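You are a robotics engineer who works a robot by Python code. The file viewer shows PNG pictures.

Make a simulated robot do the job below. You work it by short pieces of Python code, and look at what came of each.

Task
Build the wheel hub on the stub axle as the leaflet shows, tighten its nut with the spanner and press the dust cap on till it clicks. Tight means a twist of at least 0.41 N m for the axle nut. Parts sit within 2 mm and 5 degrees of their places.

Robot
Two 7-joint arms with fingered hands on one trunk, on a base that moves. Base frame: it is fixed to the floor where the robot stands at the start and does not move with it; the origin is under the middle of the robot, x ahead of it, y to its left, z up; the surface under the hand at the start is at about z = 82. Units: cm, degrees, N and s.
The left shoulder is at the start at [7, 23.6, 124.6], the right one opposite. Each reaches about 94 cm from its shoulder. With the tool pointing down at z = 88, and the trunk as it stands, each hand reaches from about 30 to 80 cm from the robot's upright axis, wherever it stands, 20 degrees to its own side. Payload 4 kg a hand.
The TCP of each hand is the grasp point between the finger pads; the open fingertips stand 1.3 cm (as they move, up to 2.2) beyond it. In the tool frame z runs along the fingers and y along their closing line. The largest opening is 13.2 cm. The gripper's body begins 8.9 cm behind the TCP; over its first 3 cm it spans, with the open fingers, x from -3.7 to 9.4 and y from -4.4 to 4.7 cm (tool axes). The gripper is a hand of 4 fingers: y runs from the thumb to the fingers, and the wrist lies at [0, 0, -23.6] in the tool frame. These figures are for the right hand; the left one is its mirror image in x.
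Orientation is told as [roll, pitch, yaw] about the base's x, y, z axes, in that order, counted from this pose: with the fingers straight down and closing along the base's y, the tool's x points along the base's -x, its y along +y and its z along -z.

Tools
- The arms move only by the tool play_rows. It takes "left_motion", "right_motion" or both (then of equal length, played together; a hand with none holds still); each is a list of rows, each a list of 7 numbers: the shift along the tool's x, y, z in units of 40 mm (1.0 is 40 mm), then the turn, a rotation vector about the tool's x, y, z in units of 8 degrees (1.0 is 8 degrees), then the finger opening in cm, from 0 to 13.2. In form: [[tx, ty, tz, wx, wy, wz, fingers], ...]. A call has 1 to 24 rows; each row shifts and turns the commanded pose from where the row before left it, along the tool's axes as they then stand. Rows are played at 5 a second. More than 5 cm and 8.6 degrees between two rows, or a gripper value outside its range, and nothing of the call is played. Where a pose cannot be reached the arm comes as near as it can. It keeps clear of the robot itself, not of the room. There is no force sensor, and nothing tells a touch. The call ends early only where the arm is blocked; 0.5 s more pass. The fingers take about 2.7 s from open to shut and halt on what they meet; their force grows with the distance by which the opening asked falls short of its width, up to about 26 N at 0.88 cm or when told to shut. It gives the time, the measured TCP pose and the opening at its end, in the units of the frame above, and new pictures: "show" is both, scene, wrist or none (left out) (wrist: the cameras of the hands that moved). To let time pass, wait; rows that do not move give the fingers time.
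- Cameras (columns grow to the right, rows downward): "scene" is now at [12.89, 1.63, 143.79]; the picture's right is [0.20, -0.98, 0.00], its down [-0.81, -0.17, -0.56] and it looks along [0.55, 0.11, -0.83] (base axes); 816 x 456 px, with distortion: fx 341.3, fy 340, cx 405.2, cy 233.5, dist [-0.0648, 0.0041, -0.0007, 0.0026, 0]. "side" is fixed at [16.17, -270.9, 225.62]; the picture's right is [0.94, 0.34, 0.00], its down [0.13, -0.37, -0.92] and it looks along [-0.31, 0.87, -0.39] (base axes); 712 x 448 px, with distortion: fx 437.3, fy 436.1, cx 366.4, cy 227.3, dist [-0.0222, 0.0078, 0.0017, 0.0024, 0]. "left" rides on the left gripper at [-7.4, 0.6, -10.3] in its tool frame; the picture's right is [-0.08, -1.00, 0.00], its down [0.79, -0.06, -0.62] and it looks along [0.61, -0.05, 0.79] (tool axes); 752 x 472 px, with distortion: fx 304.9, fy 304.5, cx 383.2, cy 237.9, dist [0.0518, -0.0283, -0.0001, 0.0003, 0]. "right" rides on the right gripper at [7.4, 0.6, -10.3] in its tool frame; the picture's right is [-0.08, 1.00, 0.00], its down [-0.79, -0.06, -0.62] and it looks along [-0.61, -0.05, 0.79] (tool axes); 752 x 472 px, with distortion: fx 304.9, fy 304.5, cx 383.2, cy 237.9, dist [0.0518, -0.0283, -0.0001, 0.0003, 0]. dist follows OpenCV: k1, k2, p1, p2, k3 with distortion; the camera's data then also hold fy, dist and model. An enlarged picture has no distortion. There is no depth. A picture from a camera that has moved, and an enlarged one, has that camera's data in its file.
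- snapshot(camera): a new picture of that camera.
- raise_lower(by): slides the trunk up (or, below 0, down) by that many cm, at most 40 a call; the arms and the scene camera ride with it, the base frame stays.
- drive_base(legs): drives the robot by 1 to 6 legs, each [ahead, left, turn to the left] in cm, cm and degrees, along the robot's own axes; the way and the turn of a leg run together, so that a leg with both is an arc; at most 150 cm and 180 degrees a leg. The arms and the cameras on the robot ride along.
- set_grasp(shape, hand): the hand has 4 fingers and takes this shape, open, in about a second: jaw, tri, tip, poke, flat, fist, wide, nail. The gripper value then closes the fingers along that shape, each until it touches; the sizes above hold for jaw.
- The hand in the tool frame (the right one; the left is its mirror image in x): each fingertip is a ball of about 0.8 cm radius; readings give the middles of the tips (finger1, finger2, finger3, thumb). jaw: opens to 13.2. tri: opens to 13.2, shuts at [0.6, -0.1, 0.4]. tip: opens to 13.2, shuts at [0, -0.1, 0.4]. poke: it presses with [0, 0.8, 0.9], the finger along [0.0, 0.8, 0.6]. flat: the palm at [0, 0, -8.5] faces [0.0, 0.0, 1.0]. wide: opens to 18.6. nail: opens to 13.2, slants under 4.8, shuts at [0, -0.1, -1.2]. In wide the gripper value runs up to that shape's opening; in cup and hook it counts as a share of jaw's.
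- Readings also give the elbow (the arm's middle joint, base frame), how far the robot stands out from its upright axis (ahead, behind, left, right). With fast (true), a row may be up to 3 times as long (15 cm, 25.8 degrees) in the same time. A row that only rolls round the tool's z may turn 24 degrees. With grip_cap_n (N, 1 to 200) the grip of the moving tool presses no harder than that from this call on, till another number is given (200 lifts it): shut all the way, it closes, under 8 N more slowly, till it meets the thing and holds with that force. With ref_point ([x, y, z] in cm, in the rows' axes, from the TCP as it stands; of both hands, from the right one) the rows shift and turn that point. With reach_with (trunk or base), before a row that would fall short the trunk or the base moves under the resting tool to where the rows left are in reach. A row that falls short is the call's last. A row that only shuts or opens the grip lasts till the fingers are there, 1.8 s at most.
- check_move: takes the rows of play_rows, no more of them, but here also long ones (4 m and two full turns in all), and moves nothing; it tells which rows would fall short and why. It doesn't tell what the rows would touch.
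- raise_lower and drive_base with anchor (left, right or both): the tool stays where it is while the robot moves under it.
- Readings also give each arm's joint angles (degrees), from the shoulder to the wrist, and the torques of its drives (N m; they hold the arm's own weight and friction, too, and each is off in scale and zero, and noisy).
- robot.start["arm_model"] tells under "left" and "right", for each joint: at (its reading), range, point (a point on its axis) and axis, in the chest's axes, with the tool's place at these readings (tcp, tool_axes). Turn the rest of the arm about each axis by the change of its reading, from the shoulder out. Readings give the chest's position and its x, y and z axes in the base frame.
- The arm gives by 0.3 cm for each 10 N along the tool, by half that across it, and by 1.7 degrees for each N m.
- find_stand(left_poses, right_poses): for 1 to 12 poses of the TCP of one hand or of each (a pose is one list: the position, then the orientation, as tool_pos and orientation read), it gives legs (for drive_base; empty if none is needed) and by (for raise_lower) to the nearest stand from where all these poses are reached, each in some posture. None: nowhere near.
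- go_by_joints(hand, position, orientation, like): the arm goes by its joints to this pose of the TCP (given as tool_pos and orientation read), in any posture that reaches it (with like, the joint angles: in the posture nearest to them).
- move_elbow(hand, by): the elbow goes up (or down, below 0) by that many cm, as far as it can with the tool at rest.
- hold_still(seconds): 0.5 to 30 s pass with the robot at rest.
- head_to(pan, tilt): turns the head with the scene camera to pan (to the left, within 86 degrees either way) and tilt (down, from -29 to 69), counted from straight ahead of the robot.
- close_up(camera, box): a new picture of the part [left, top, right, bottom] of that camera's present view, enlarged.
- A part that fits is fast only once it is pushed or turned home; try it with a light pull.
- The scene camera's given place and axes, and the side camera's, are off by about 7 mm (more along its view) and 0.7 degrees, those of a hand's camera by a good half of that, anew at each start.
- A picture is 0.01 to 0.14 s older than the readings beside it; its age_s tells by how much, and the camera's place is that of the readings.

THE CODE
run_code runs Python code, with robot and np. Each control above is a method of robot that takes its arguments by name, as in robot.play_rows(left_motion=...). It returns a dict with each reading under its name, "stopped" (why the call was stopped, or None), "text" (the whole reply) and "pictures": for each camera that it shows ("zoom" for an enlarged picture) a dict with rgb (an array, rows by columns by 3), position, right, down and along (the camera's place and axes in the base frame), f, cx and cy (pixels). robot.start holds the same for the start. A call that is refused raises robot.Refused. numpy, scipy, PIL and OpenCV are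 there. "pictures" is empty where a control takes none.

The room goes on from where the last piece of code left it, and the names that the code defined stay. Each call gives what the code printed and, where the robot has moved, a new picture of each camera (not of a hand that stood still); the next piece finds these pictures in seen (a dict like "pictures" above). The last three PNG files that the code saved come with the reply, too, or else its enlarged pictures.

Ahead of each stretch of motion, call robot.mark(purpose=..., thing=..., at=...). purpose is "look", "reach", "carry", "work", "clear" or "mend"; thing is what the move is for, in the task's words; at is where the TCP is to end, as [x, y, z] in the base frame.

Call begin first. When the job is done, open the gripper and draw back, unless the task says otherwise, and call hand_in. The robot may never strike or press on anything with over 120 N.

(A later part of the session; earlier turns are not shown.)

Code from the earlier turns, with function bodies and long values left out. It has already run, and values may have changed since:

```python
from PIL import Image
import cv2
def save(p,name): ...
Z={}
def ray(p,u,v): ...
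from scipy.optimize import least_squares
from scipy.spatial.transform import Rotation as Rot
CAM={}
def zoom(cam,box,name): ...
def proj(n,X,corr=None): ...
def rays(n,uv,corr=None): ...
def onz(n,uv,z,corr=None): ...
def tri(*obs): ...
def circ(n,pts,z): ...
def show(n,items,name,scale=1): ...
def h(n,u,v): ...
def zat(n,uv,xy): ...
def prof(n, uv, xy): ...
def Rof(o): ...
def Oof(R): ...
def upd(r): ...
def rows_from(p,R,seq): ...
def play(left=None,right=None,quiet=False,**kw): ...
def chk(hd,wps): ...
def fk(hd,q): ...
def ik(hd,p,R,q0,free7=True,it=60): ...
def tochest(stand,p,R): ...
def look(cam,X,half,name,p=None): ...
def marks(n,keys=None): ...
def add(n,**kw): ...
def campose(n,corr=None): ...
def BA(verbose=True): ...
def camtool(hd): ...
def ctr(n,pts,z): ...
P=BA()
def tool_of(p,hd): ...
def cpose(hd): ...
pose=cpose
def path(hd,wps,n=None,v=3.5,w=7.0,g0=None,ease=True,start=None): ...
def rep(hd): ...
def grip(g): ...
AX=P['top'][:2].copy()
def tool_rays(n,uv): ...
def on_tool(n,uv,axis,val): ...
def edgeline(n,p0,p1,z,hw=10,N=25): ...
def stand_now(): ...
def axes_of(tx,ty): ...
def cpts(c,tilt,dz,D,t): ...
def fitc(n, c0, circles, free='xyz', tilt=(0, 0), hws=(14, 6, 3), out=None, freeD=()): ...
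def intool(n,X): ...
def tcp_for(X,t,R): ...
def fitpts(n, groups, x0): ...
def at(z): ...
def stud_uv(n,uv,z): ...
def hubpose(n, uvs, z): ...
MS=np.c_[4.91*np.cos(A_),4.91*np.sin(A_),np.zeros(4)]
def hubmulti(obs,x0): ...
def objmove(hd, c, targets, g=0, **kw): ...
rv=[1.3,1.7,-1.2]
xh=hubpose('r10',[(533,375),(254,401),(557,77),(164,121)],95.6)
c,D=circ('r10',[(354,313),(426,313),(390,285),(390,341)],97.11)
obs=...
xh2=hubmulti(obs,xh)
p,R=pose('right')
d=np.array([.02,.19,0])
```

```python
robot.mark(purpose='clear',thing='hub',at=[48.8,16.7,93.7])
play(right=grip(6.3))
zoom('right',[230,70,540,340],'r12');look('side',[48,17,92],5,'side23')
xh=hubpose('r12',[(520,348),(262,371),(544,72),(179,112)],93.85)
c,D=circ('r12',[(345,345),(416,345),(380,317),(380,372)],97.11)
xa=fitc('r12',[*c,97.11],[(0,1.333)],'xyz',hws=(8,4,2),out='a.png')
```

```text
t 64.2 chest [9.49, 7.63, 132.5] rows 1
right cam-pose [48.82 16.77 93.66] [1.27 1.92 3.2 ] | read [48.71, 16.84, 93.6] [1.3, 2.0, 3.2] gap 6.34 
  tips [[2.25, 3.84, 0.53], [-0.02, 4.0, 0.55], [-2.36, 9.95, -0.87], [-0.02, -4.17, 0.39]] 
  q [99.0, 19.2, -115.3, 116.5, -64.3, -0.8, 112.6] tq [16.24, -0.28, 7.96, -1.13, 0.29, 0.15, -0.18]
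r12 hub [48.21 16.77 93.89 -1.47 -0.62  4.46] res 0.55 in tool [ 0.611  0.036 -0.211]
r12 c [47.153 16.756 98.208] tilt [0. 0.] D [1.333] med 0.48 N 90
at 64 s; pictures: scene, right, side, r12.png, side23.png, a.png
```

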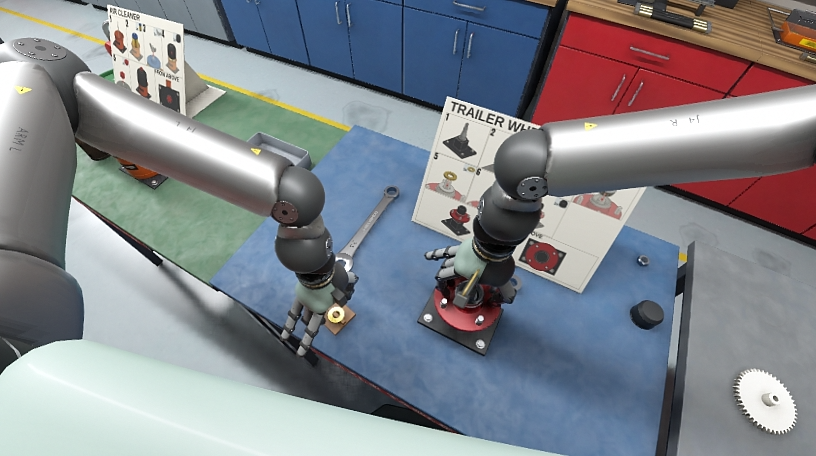

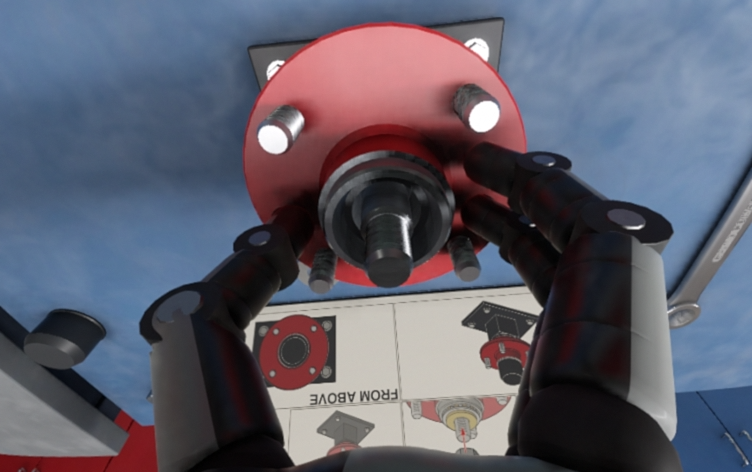

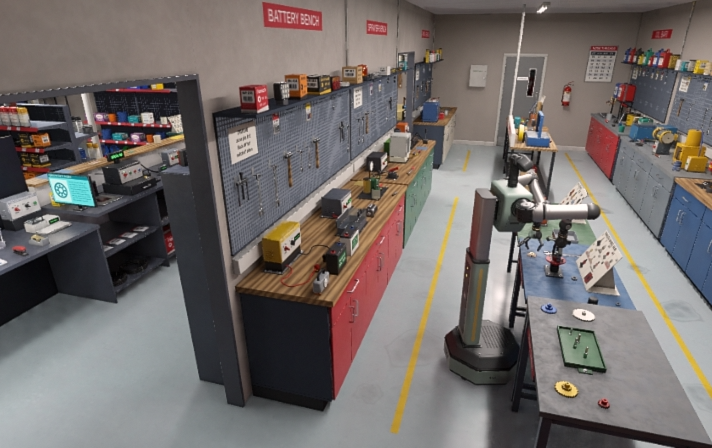

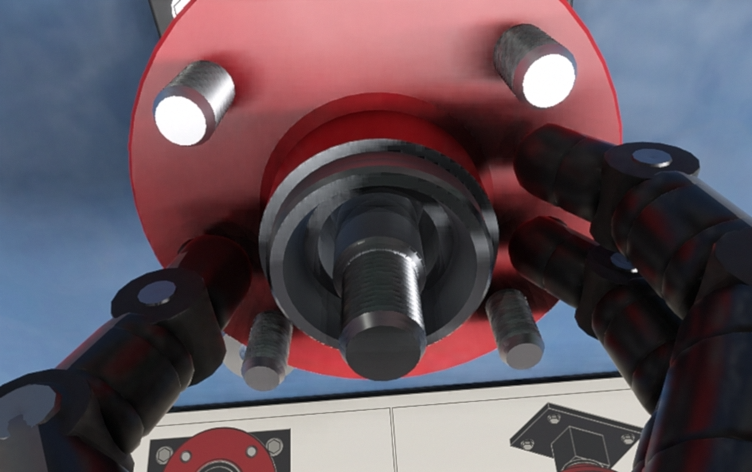

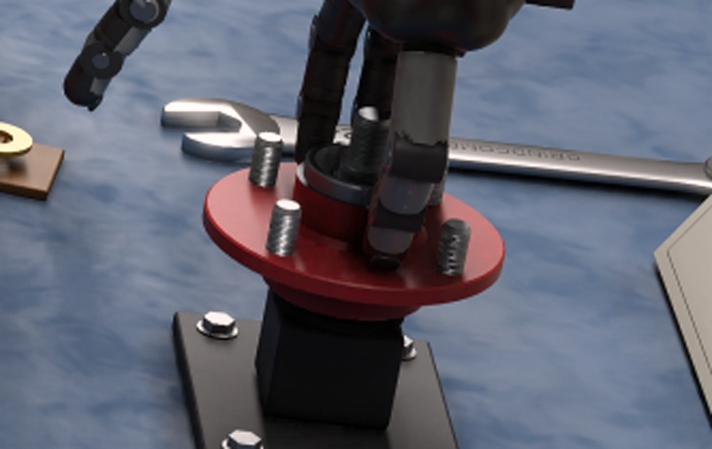

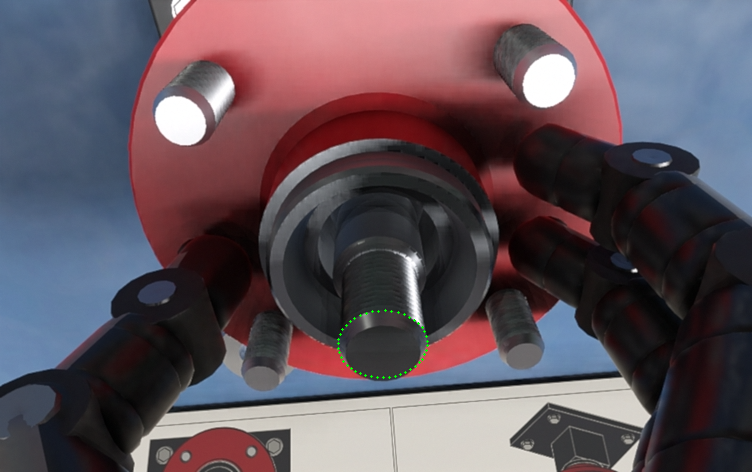

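```python
xh=hubpose('r12',[(523,356),(262,378),(549,80),(180,121)],93.85)
c,D=circ('r12',[(345,353),(420,351),(383,325),(383,380)],97.11)
xa=fitc('r12',[*c,97.11],[(0,1.333)],'xyz',hws=(4,2))
xl=fitc('r12',[xh[0],xh[1],xh[2]+.72],[(0,4.72,[(-50,230)]),(0,4.155,[(-50,230)])],'xyzab',hws=(6,3,2),out='a.png')
x=fitc('l23',P['washer'],[(0,3.45),(0,1.66)],'xyzab',freeD=[1],hws=(20,8,3));print(intool('l23',x[:3]));xw=x
for n in ['r2_outer','s_axle2','s2_axle','s2_hub']: x=fitc(n,P['outer'],[(0,4.08),(0,2.05)],'xy',freeD=[0,1],hws=(8,3))
x=fitc('l22',x[:3],[(0,4.08,[(-80,130)]),(0,2.05)],'xy',freeD=[0,1],hws=(25,8,3),out='b.png')
show('side2',[(*P['outer'],4.08),(P['outer'][0],P['outer'][1],82.0,3.3)],'c.png',2)
```

```text
r12 hub [ 4.830e+01  1.680e+01  9.396e+01  1.000e-02 -1.400e-01  4.440e+00] res 0.06 in tool [ 0.523  0.058 -0.289]
r12 c [48.292 16.78  97.172] tilt [0. 0.] D [1.333] med 0.05 N 86
r12 c [48.298 16.796 94.68 ] tilt [-0.1 -0. ] D [4.72  4.155] med 0.23 N 142
l23 c [34.432 38.677 83.193] tilt [-0.4  0.1] D [3.45  1.693] med 0.07 N 180
[-0.339 -0.024  4.441]
r2_outer c [60.914 10.679 83.314] tilt [0. 0.] D [4.094 2.012] med 0.03 N 180
s_axle2 c [60.822 10.695 83.314] tilt [0. 0.] D [4.077 2.042] med 0.03 N 180
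s2_axle c [60.843 10.695 83.314] tilt [0. 0.] D [4.086 2.041] med 0.04 N 180
s2_hub c [60.84  10.692 83.314] tilt [0. 0.] D [4.084 2.04 ] med 0.02 N 169
l22 c [60.777 10.915 83.314] tilt [0. 0.] D [4.056 2.034] med 0.21 N 140
at 64 s; pictures: a.png, b.png, c.png
```

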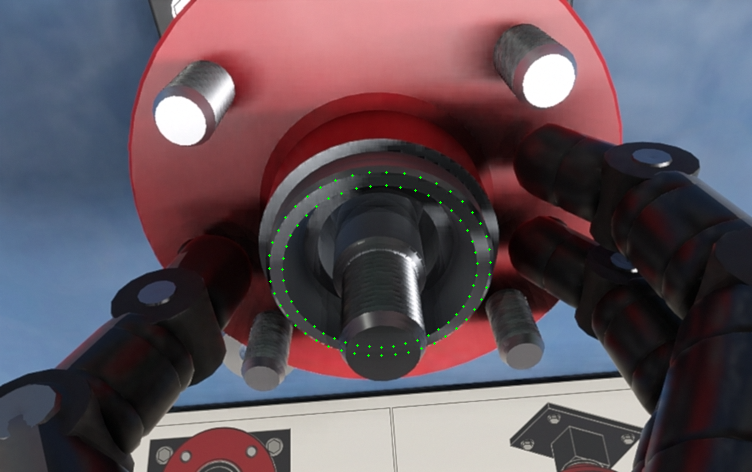

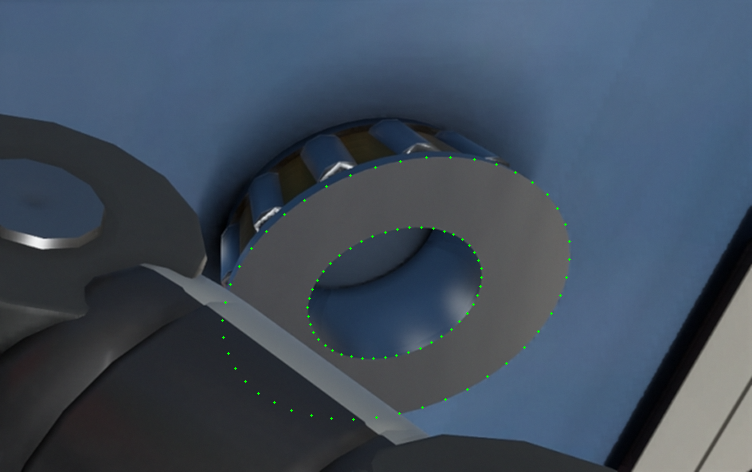

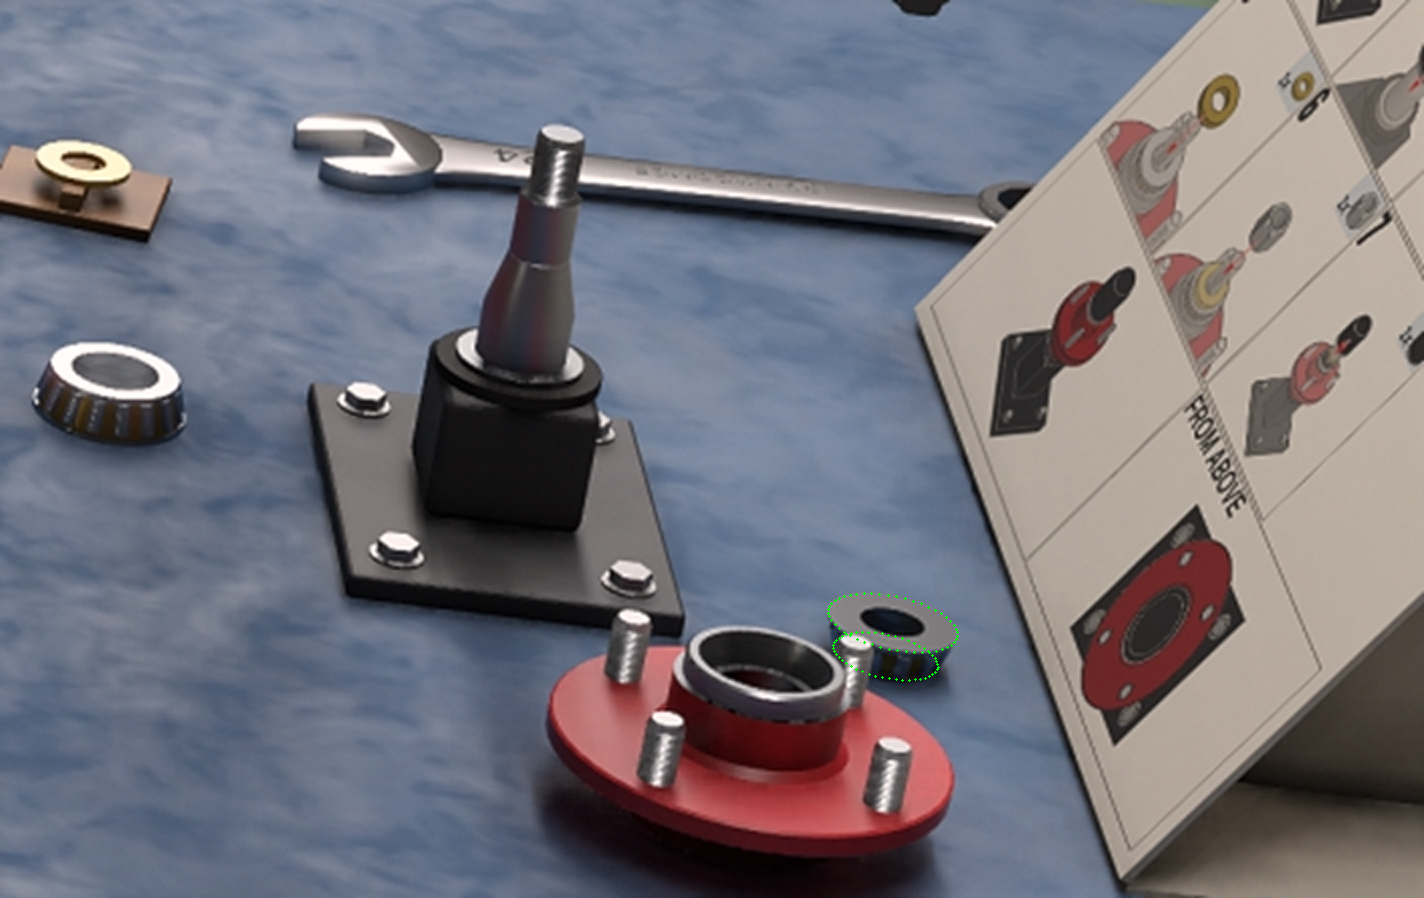

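```python
def ballplot(n,tips,rad,off=(0,0,0),out=None,scale=1):
    q,R=tool_of(Z[n],CAM[n]);o,_=campose(n);I=Z[n]['rgb'].astype(float);I=(255*(I/255)**.55).astype(np.uint8).copy()
    for t,r in zip(tips,rad):
        X=q+R@(np.array(t)+off);d=X-o;D=np.linalg.norm(d);d/=D;a=np.cross(d,[0,0,1.]);a/=np.linalg.norm(a);b=np.cross(d,a);T=np.linspace(0,2*np.pi,36,endpoint=False)
        for u,v in proj(n,X+r*D/np.sqrt(D*D-r*r)*(np.cos(T)[:,None]*a+np.sin(T)[:,None]*b)): cv2.circle(I,(int(round(u)),int(round(v))),1,(0,255,0),-1)
    if out: Image.fromarray(I).save(out)
    return I
ballplot('r5',[[2.27,4.05,.49],[-.0,4.08,.51],[0.0,-4.25,.42]],[.8,.8,.85],out='a.png')
ballplot('l13',[[-2.3,3.9,.5],[0,3.92,.52],[2.3,3.87,.5],[0,-4.1,.4]],[.8,.8,.8,.85],out='b.png')
zoom('left',[270,160,510,260],'l24');ballplot('l24',[[0,3.22,.5],[0,-3.47,.4]],[.8,.85],out='c.png');
```

```text
at 64 s; pictures: b.png, l24.png, c.png
```

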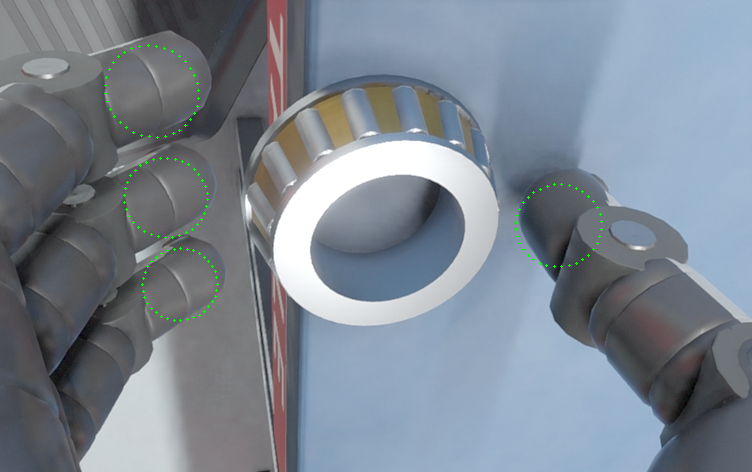

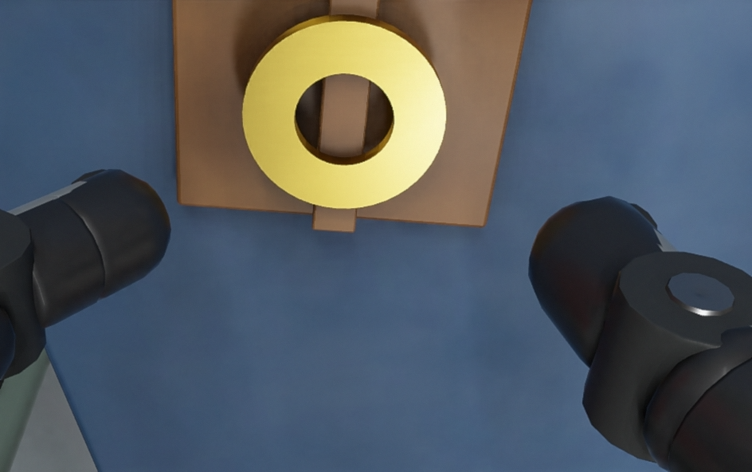

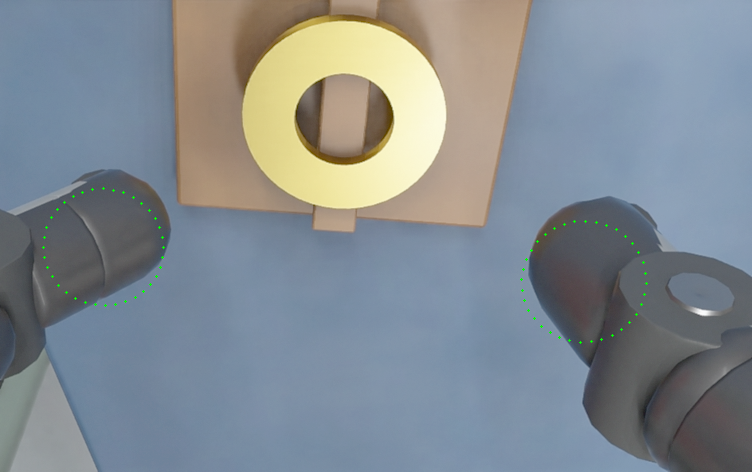

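```python
def ballfit(sets):
    def f(x):
        r=[]
        for n,t,th,pts in sets:
            o,d=tool_rays(n,pts);v=np.array(t)+x[:3]-o
            r+=list(np.linalg.norm(np.cross(d,v),axis=1)-x[3+th])
        return np.r_[r,(x[3]-.8)*.2,(x[4]-.85)*.2,x[:3]*.05]
    s=least_squares(f,[0,0,0,.8,.85]);print(s.x.round(3),s.fun.round(2));return s.x
OL=ballfit([('l24',[0,3.22,.5],0,[(170,228),(164,198),(145,178),(120,170),(160,260),(140,279)]),
('l24',[0,-3.47,.4],1,[(529,262),(537,230),(560,207),(590,198),(538,298),(620,200)]),
('l13',[-2.3,3.9,.5],0,[(212,78),(205,53),(188,37),(165,31),(205,103),(190,118)]),
('l13',[0,3.92,.52],0,[(216,185),(210,164),(193,149),(209,208)]),
('l13',[2.3,3.87,.5],0,[(225,272),(218,251),(203,239),(218,295)]),
('l13',[0,-4.1,.4],1,[(519,215),(526,190),(545,173),(572,169),(526,240)]),
('l4',[-2.3,2.07,.48],0,[(296,45),(289,20),(270,2),(288,72)])])
zoom('right',[255,125,545,255],'r13');ballplot('r13',[[2.27,3.9,.5],[0,3.97,.52],[0,-4.17,.4]],[.8,.8,.85],out='b.png');
```

```text
[-0.165 -0.143  0.263  0.795  0.906] [-0.07 -0.03 -0.01 -0.01 -0.06 -0.01 -0.03 -0.02 -0.01 -0.01  0.    0.03
  0.07  0.09  0.06  0.01  0.05  0.05  0.01  0.01  0.    0.02  0.01 -0.
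 -0.    0.05 -0.   -0.01 -0.   -0.    0.05 -0.08 -0.04 -0.01 -0.09 -0.
  0.01 -0.01 -0.01  0.01]
at 64 s; pictures: r13.png, b.png
```

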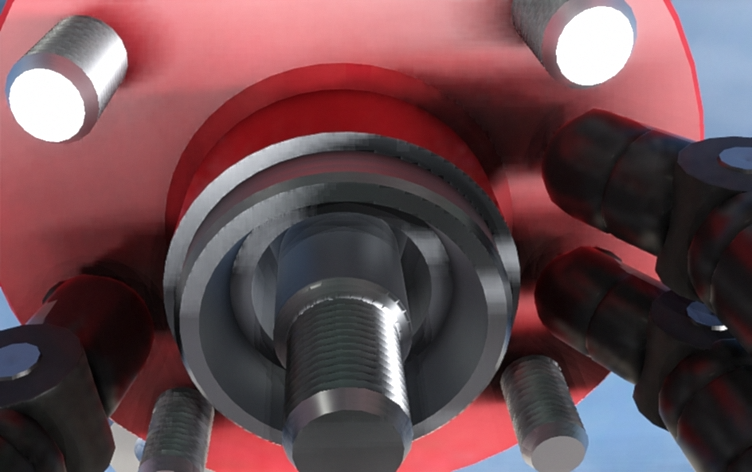

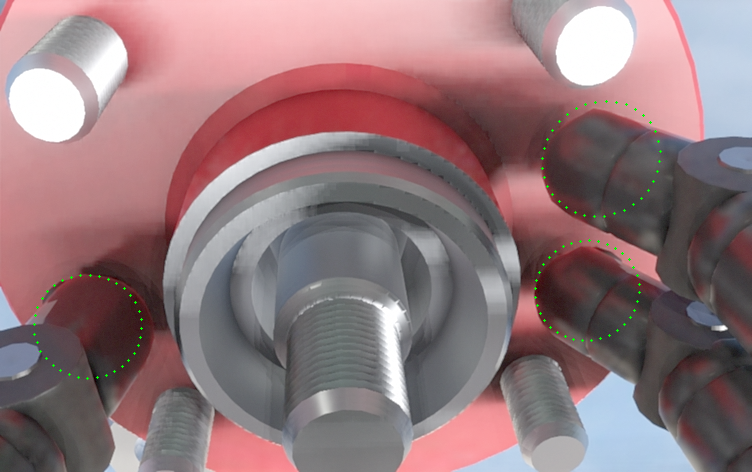

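View /workdir/runs/start0/a.png

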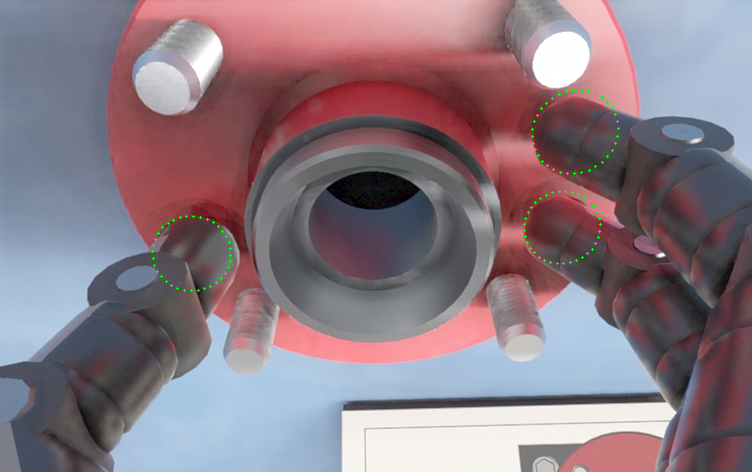

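```python
OR_=ballfit([('r13',[2.27,3.9,.5],0,[(543,172),(549,145),(567,122),(593,109),(552,198),(570,213)]),('r13',[0,3.97,.52],0,[(536,295),(543,270),(560,254),(585,247),(545,322)]),
('r13',[0,-4.17,.4],1,[(154,325),(146,300),(125,282),(95,275),(148,352)]),
('r5',[2.27,4.05,.49],0,[(534,138),(540,116),(553,102),(571,96),(541,158)]),('r5',[0,4.08,.51],0,[(523,230),(529,212),(543,199)]),('r5',[0,-4.25,.42],1,[(240,255),(233,234),(217,221),(196,216),(236,274)])])
OB=np.array([60.84,10.69,83.32]);O=[0,0,30];Rt=Rof(O)
tg=tcp_for(OB,[.6,-.05,.35],Rt);print(tg)
robot.mark(purpose='reach',thing='outer bearing',at=tg.tolist())
rows=path('right',[([49.2,16.6,97.5],[0.5,1,4],6.3),([52,15,100],[0,0,12],6.1),([59.5,11.8,96.5],[0,0,27],5.8),(tg+[0,0,7],O,5.6),(tg+[0,0,3],O,5.4)],v=3)
print(robot.check_move(right_motion=rows)['text'][:100])
play(right=rows)
zoom('right',[300,100,470,250],'r14')
x=fitc('r14',OB,[(0,4.08),(0,2.04)],'xyzab',hws=(25,8,3),out='a.png');print(intool('r14',x[:3]))
```

```text
[-0.194  0.077  0.19   0.798  0.907] [ 0.01  0.    0.01  0.02  0.   -0.01  0.    0.   -0.02 -0.04  0.    0.
  0.01 -0.01 -0.01 -0.01 -0.02  0.    0.02 -0.   -0.05  0.04  0.02  0.01
  0.01 -0.   -0.02 -0.01  0.03 -0.    0.01 -0.01  0.    0.01]
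[61.33461524 11.03330127 83.67      ]
every row is in reach
right fingertips at the last pose, as now bent (base frame): [[57.4, 13.2, 86.
t 67.0 chest [9.43, 7.63, 132.73] rows 12
right cam-pose [61.38 10.82 86.58] [-0.03  0.04 29.9 ] | read [61.36, 10.96, 86.41] [0.0, 0.2, 30.0] gap 5.51 
  tips [[2.32, 3.68, 0.52], [0.0, 3.66, 0.47], [-2.33, 10.23, -1.15], [0.03, -3.74, 0.41]] 
  q [96.0, 25.2, -127.5, 98.7, -54.6, 0.4, 62.6] tq [18.13, -0.75, 7.47, -1.39, 0.25, 0.04, -0.17]
r14 c [60.74  10.616 83.426] tilt [-0.  -0.3] D [4.08 2.04] med 0.03 N 180
[0.65  0.146 3.15 ]
at 67 s; pictures: scene, right, side, r14.png, a.png
```

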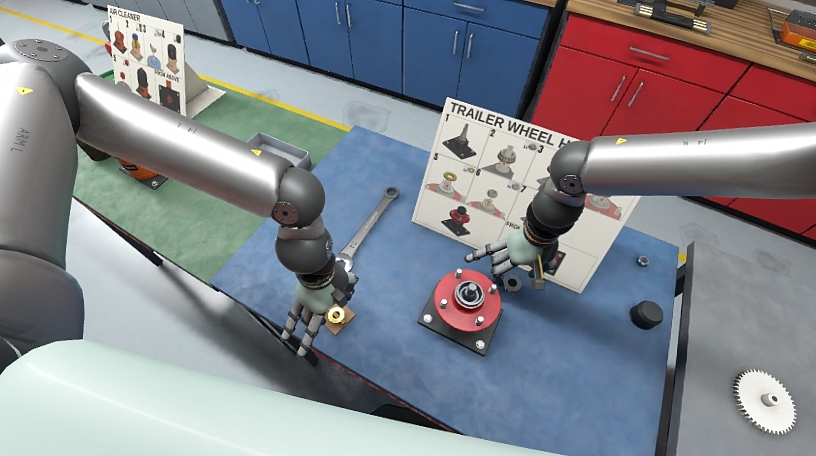

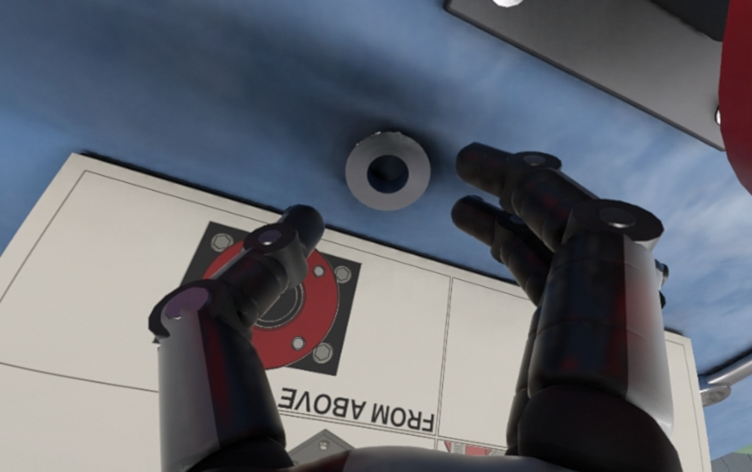

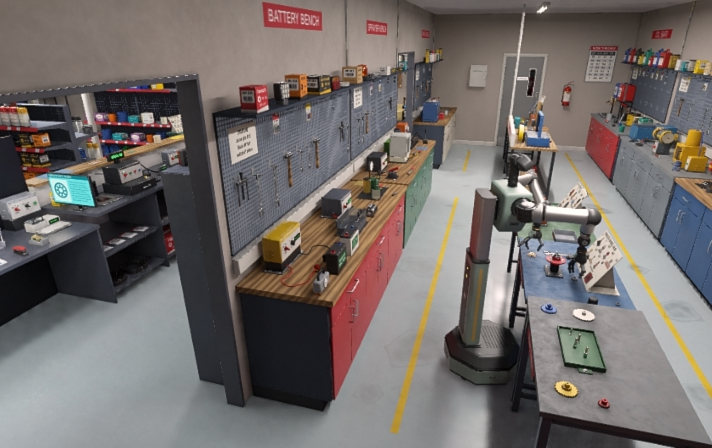

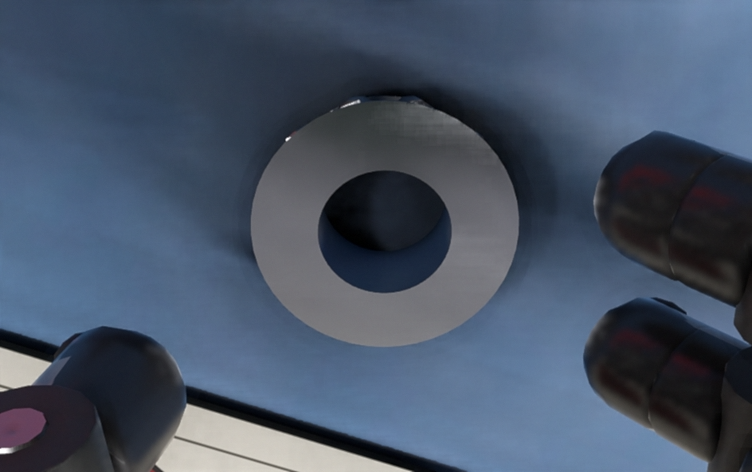

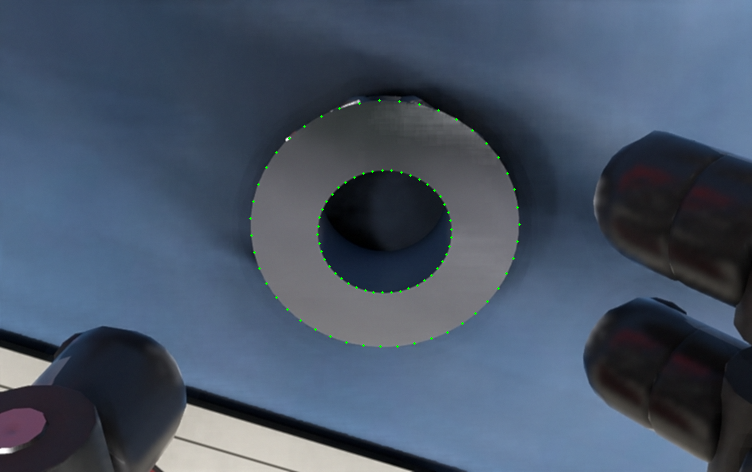

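```python
robot.mark(purpose='reach',thing='outer bearing',at=[61.12,10.78,83.9])
d=np.array([.25,.09,2.66])/4
play(right=[[*(d*k),0,0,0,g] for k,g in ((.3,5.2),(.35,5.0),(.23,4.9),(.12,4.9))]+grip(0)+grip(0),grip_cap_n=5)
zoom('right',[300,130,470,280],'r15');q,R=tool_of(Z['r15'],'right')
x=fitc('r15',q+R@[.4,.06,.49],[(0,4.08),(0,2.04)],'xyzab',hws=(25,8,3),out='a.png');print(intool('r15',x[:3]))
look('side',[60.8,10.7,84],4,'side24');
```

```text
t 69.6 chest [9.57, 7.61, 132.6] rows 6
right cam-pose [61.18 10.86 83.8 ] [ 0.03  0.06 29.96] | read [61.13, 10.94, 83.8] [0.0, 0.1, 30.0] gap 3.45 
  tips [[2.29, 2.36, 0.56], [-0.03, 2.75, 0.5], [-2.32, 9.76, -0.75], [0.05, -2.65, 0.3]] 
  q [91.4, 25.5, -125.4, 96.2, -55.1, -2.3, 60.4] tq [17.58, -1.03, 7.57, -1.44, 0.3, 0.13, -0.16]
r15 c [60.746 10.728 83.279] tilt [-0.1 -0.3] D [4.08 2.04] med 0.09 N 172
[0.446 0.101 0.524]
at 70 s; pictures: scene, right, side, r15.png, a.png, side24.png
```

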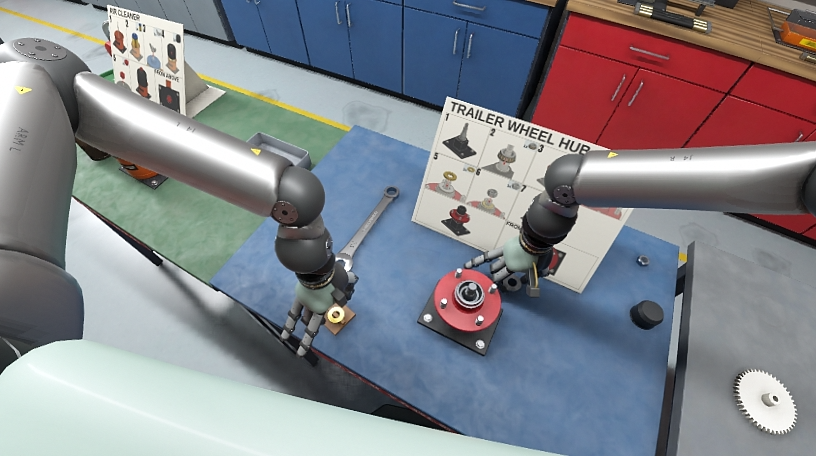

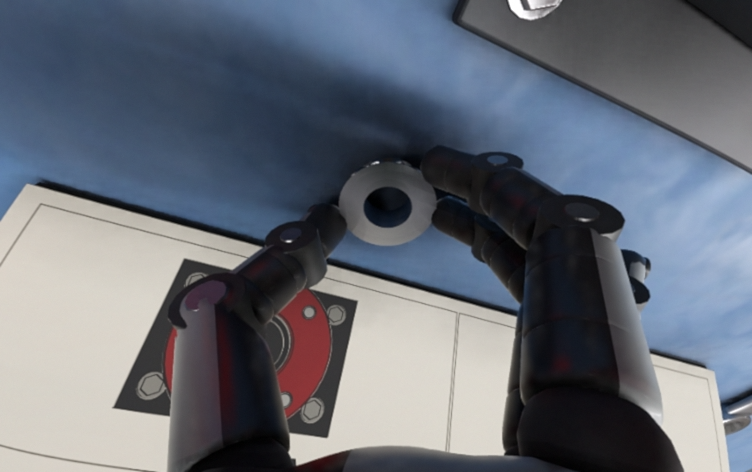

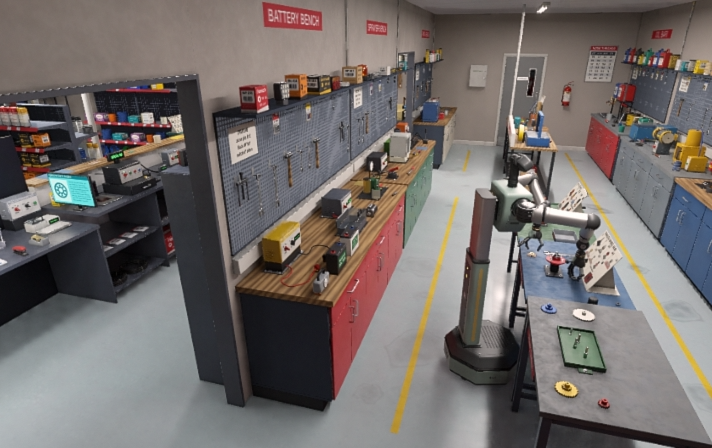

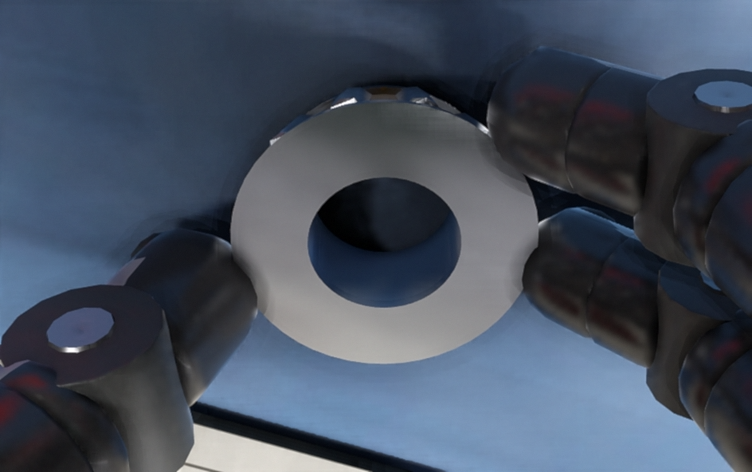

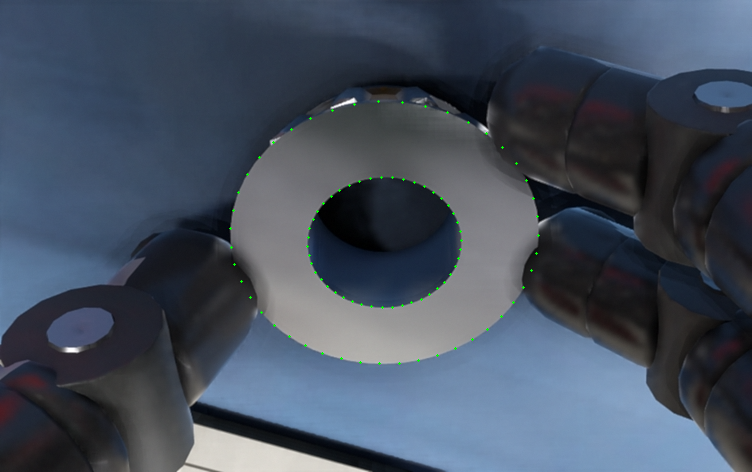

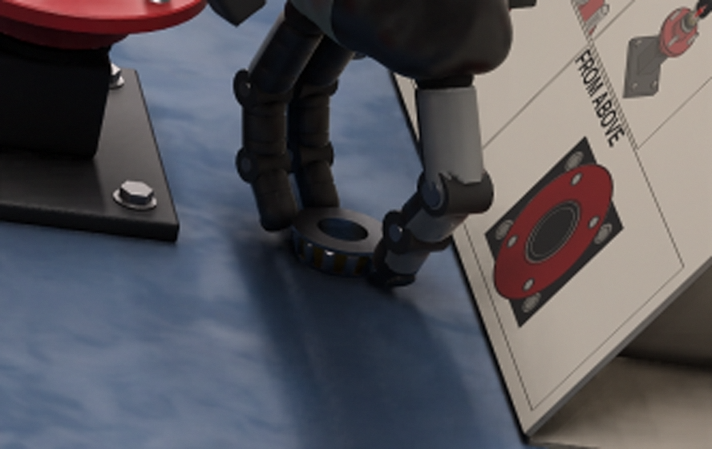

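```python
robot.mark(purpose='carry',thing='outer bearing into the hub',at=[48.7,17.0,96.0])
play(right=[[0,0,-d/4,0,0,0,0] for d in (.25,.45,.5,.4)])
zoom('right',[300,130,470,280],'r16');q,R=tool_of(Z['r16'],'right')
x=fitc('r16',q+R@[.446,.1,.52],[(0,4.08),(0,2.04)],'xyzab',hws=(25,8,3),out='a.png');print(intool('r16',x[:3]))
```

```text
t 70.9 chest [9.56, 7.61, 132.6] rows 4
right cam-pose [61.07 10.98 85.5 ] [ 1.900e-01 -1.000e-02  2.991e+01] | read [61.04, 10.79, 85.45] [0.0, 0.1, 30.0] gap 3.38 
  tips [[2.29, 2.36, 0.56], [-0.03, 2.75, 0.5], [-2.27, 8.49, 0.05], [0.05, -2.65, 0.3]] 
  q [93.0, 26.3, -124.5, 98.0, -56.6, -1.8, 61.3] tq [17.56, -1.6, 7.65, -1.73, 0.14, 0.23, -0.21]
r16 c [60.635 10.841 84.97 ] tilt [0.2 0. ] D [4.08 2.04] med 0.16 N 172
[0.447 0.099 0.53 ]
at 71 s; pictures: scene, right, side, r16.png, a.png
```

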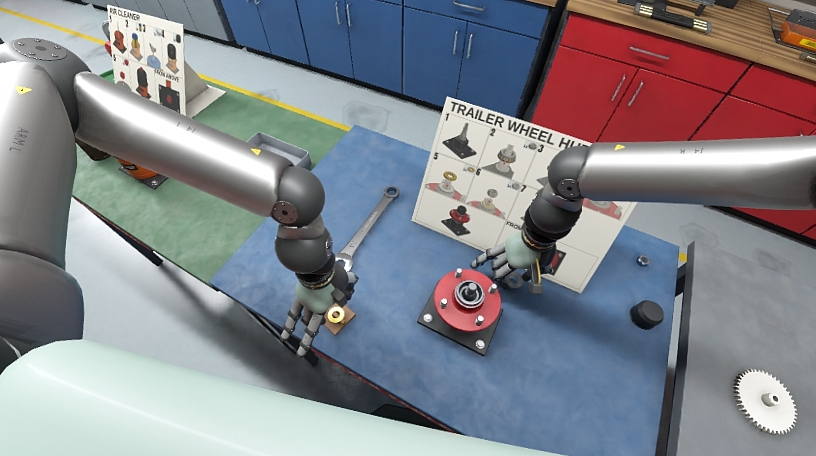

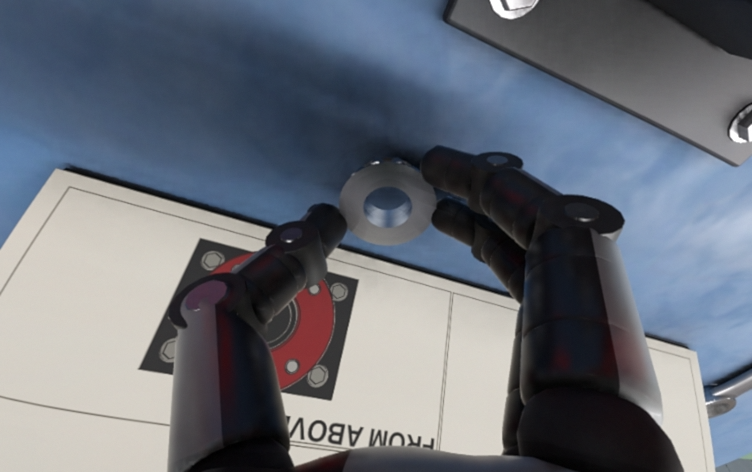

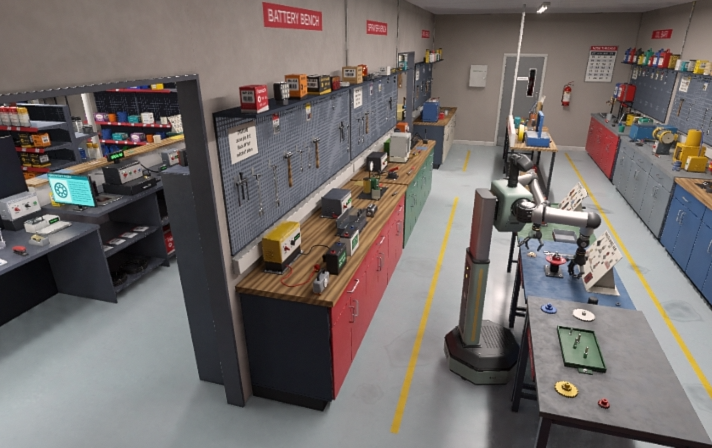

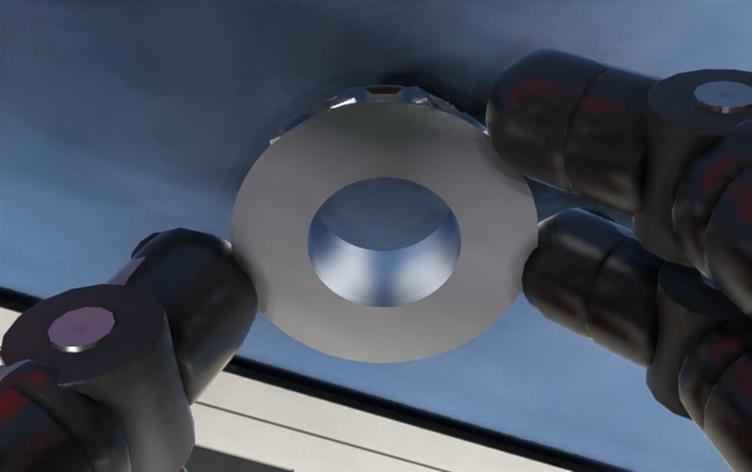

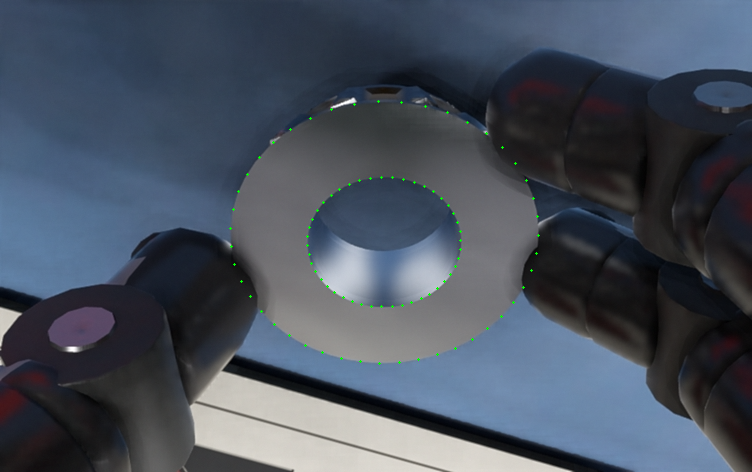

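```python
tb=intool('r16',x[:3]);O=[0,0,30];Rt=Rof(O)
W=[(tcp_for(X,tb,Rt),O,0) for X in ([60.2,11.0,91],[57.5,12.4,97.3],[52,15,99.6],[AX[0],AX[1]-.03,99.0])]
play(right=path('right',W,v=2.5))
zoom('right',[250,60,520,290],'r17');q,R=tool_of(Z['r17'],'right')
x=fitc('r17',q+R@tb,[(0,4.08),(0,2.04)],'xyzab',hws=(8,3));print(intool('r17',x[:3]))
SW=np.r_[AX,93.9]+MS@Rot.from_euler('z',4.44,degrees=True).as_matrix().T;print(proj('r17',SW).round())
look('side',[48,17,96],4,'side25');
```

```text
t 73.7 chest [9.51, 7.71, 132.6] rows 12
right cam-pose [48.7  16.95 99.46] [-1.000e-02 -2.000e-02  2.987e+01] | read [48.66, 17.07, 99.49] [-0.1, 0.0, 30.0] gap 3.38 
  tips [[2.29, 2.36, 0.56], [-0.03, 2.75, 0.5], [-2.29, 8.21, 0.12], [0.05, -2.65, 0.3]] 
  q [105.2, 18.5, -110.2, 120.2, -69.8, 4.8, 90.9] tq [15.12, 0.09, 8.27, -2.08, 0.29, 0.08, -0.23]
r17 c [48.278 16.823 98.906] tilt [ 0.1 -0.1] D [4.08 2.04] med 0.14 N 173
[0.426 0.097 0.557]
[[444. 336.]
 [223. 266.]
 [563. 123.]
 [291.   8.]]
at 74 s; pictures: scene, right, side, r17.png, side25.png
```

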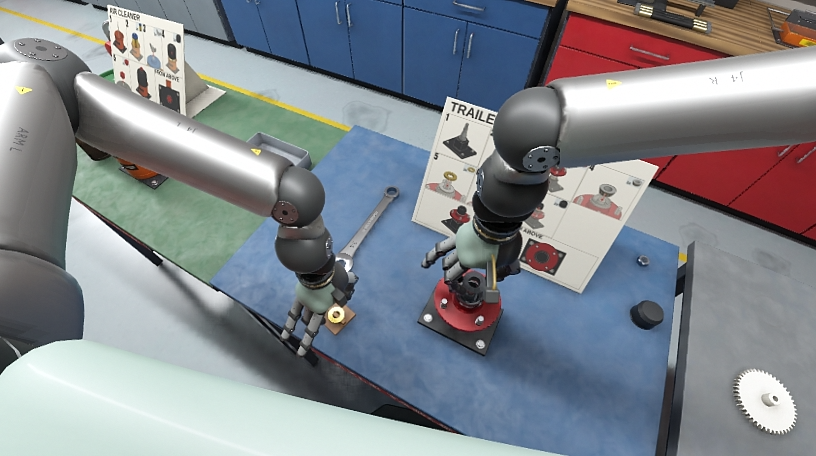

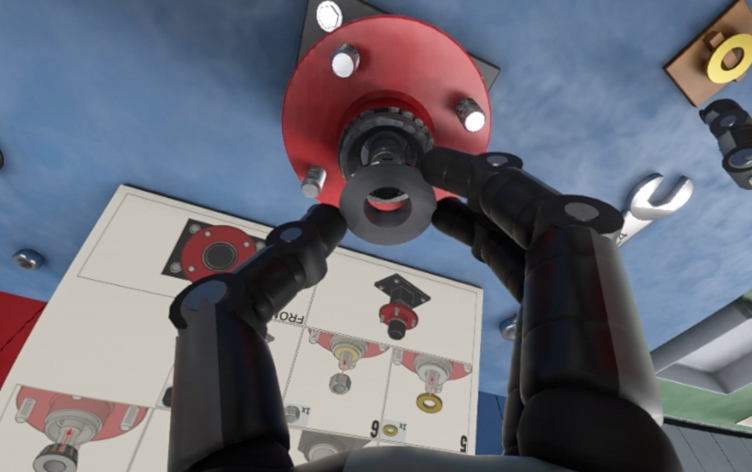

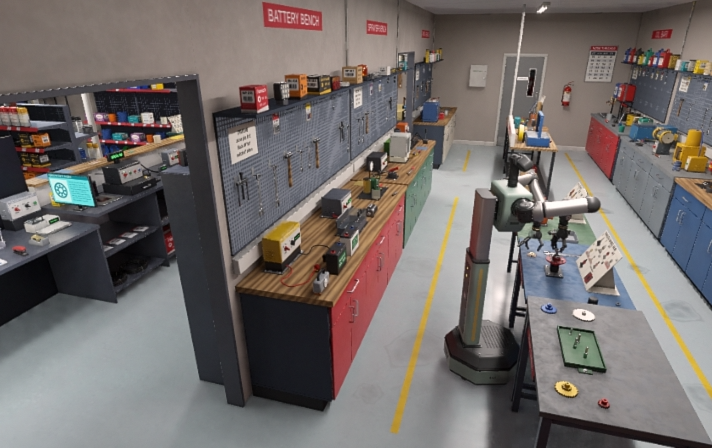

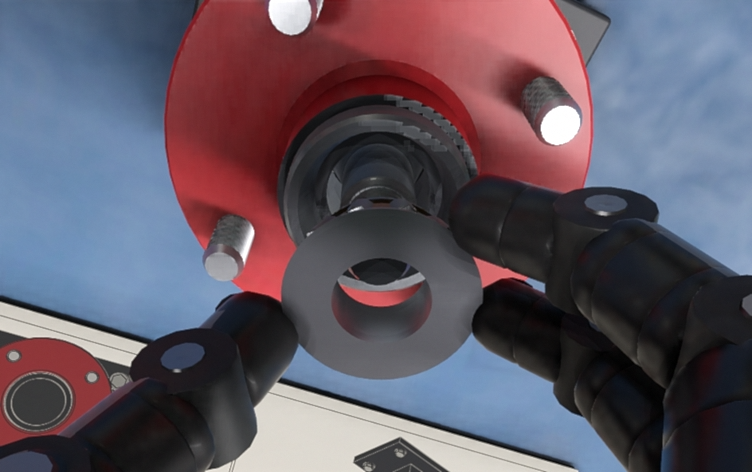

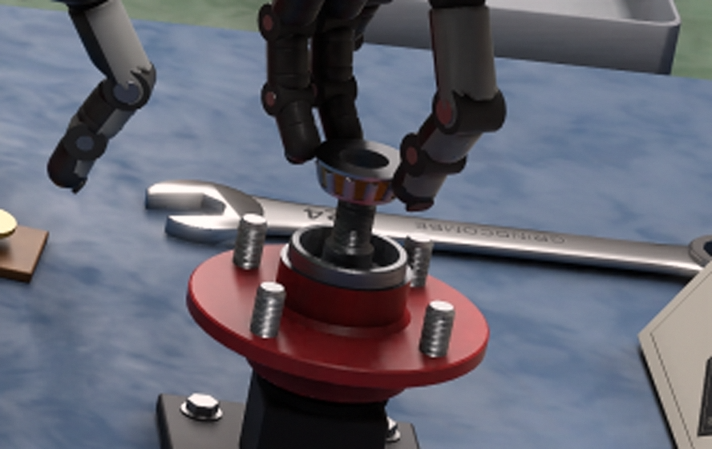

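```python
MW=MS@Rot.from_euler('z',4.44,degrees=True).as_matrix().T
def hubxyz(n,uvs):
    ok=[i for i,u in enumerate(uvs) if u is not None];U=np.array([stud_uv(n,uvs[i],93.9)[0] for i in ok])
    s=least_squares(lambda x:(proj(n,x[:3]+MS[ok]@Rot.from_euler('z',x[3],degrees=True).as_matrix().T)-U).ravel(),np.r_[AX,93.9,4.44]);print(n,'hub',s.x.round(3),'res',s.fun.round(1));return s.x
zoom('right',[250,30,520,260],'r18');print(proj('r18',SW).round())
off=(proj('r18',SW)-proj('r17',SW)*Z['r18']['f']/Z['r17']['f'])[1]
uv=lambda u,v:np.array([u,v])*Z['r18']['f']/Z['r17']['f']+off
xh=hubxyz('r18',[None,uv(221,266),uv(560,125),uv(290,12)])
d=xh[:2]-x[:2];print('offset',d)
p,R=pose('right');dz=(xh[2]+3.21)-x[2]
play(right=rows_from(p,R,[(p+[d[0],d[1],-k],R,0) for k in (.25,.65,1.2,1.8,2.25,2.5)]))
zoom('right',[300,130,470,280],'r19');q,R=tool_of(Z['r19'],'right')
x=fitc('r19',q+R@tb,[(0,4.08),(0,2.04,[(0,180)])],'xyzab',hws=(8,3));print(intool('r19',x[:3]))
xa=fitc('r19',[x[0],x[1],97.11],[(0,1.333)],'xyz',hws=(6,3,2),out='a.png')
```

```text
[[444. 398.]
 [222. 327.]
 [564. 184.]
 [291.  69.]]
r18 hub [48.359 16.819 93.847  4.355] res [-0.1 -0.   0.  -0.1  0.   0.1]
offset [ 0.08120214 -0.00406835]
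t 75.2 chest [9.51, 7.69, 132.6] rows 6
right cam-pose [48.65 16.95 96.99] [ 1.000e-02 -6.000e-02  2.995e+01] | read [48.66, 16.96, 97.07] [-0.1, 0.0, 30.0] gap 3.38 
  tips [[2.27, 2.14, 0.51], [-0.03, 2.75, 0.5], [-2.29, 8.21, 0.12], [0.05, -2.65, 0.3]] 
  q [102.3, 18.2, -112.1, 119.0, -68.6, 1.5, 89.8] tq [15.58, 0.13, 7.81, -2.01, 0.33, 0.01, -0.2]
r19 c [48.216 16.812 96.46 ] tilt [0.2 0.2] D [4.08 2.04] med 0.16 N 124
[0.448 0.101 0.526]
r19 c [47.938 16.703 97.505] tilt [0. 0.] D [1.333] med 0.62 N 42
at 75 s; pictures: scene, right, side, r18.png, r19.png, a.png
```

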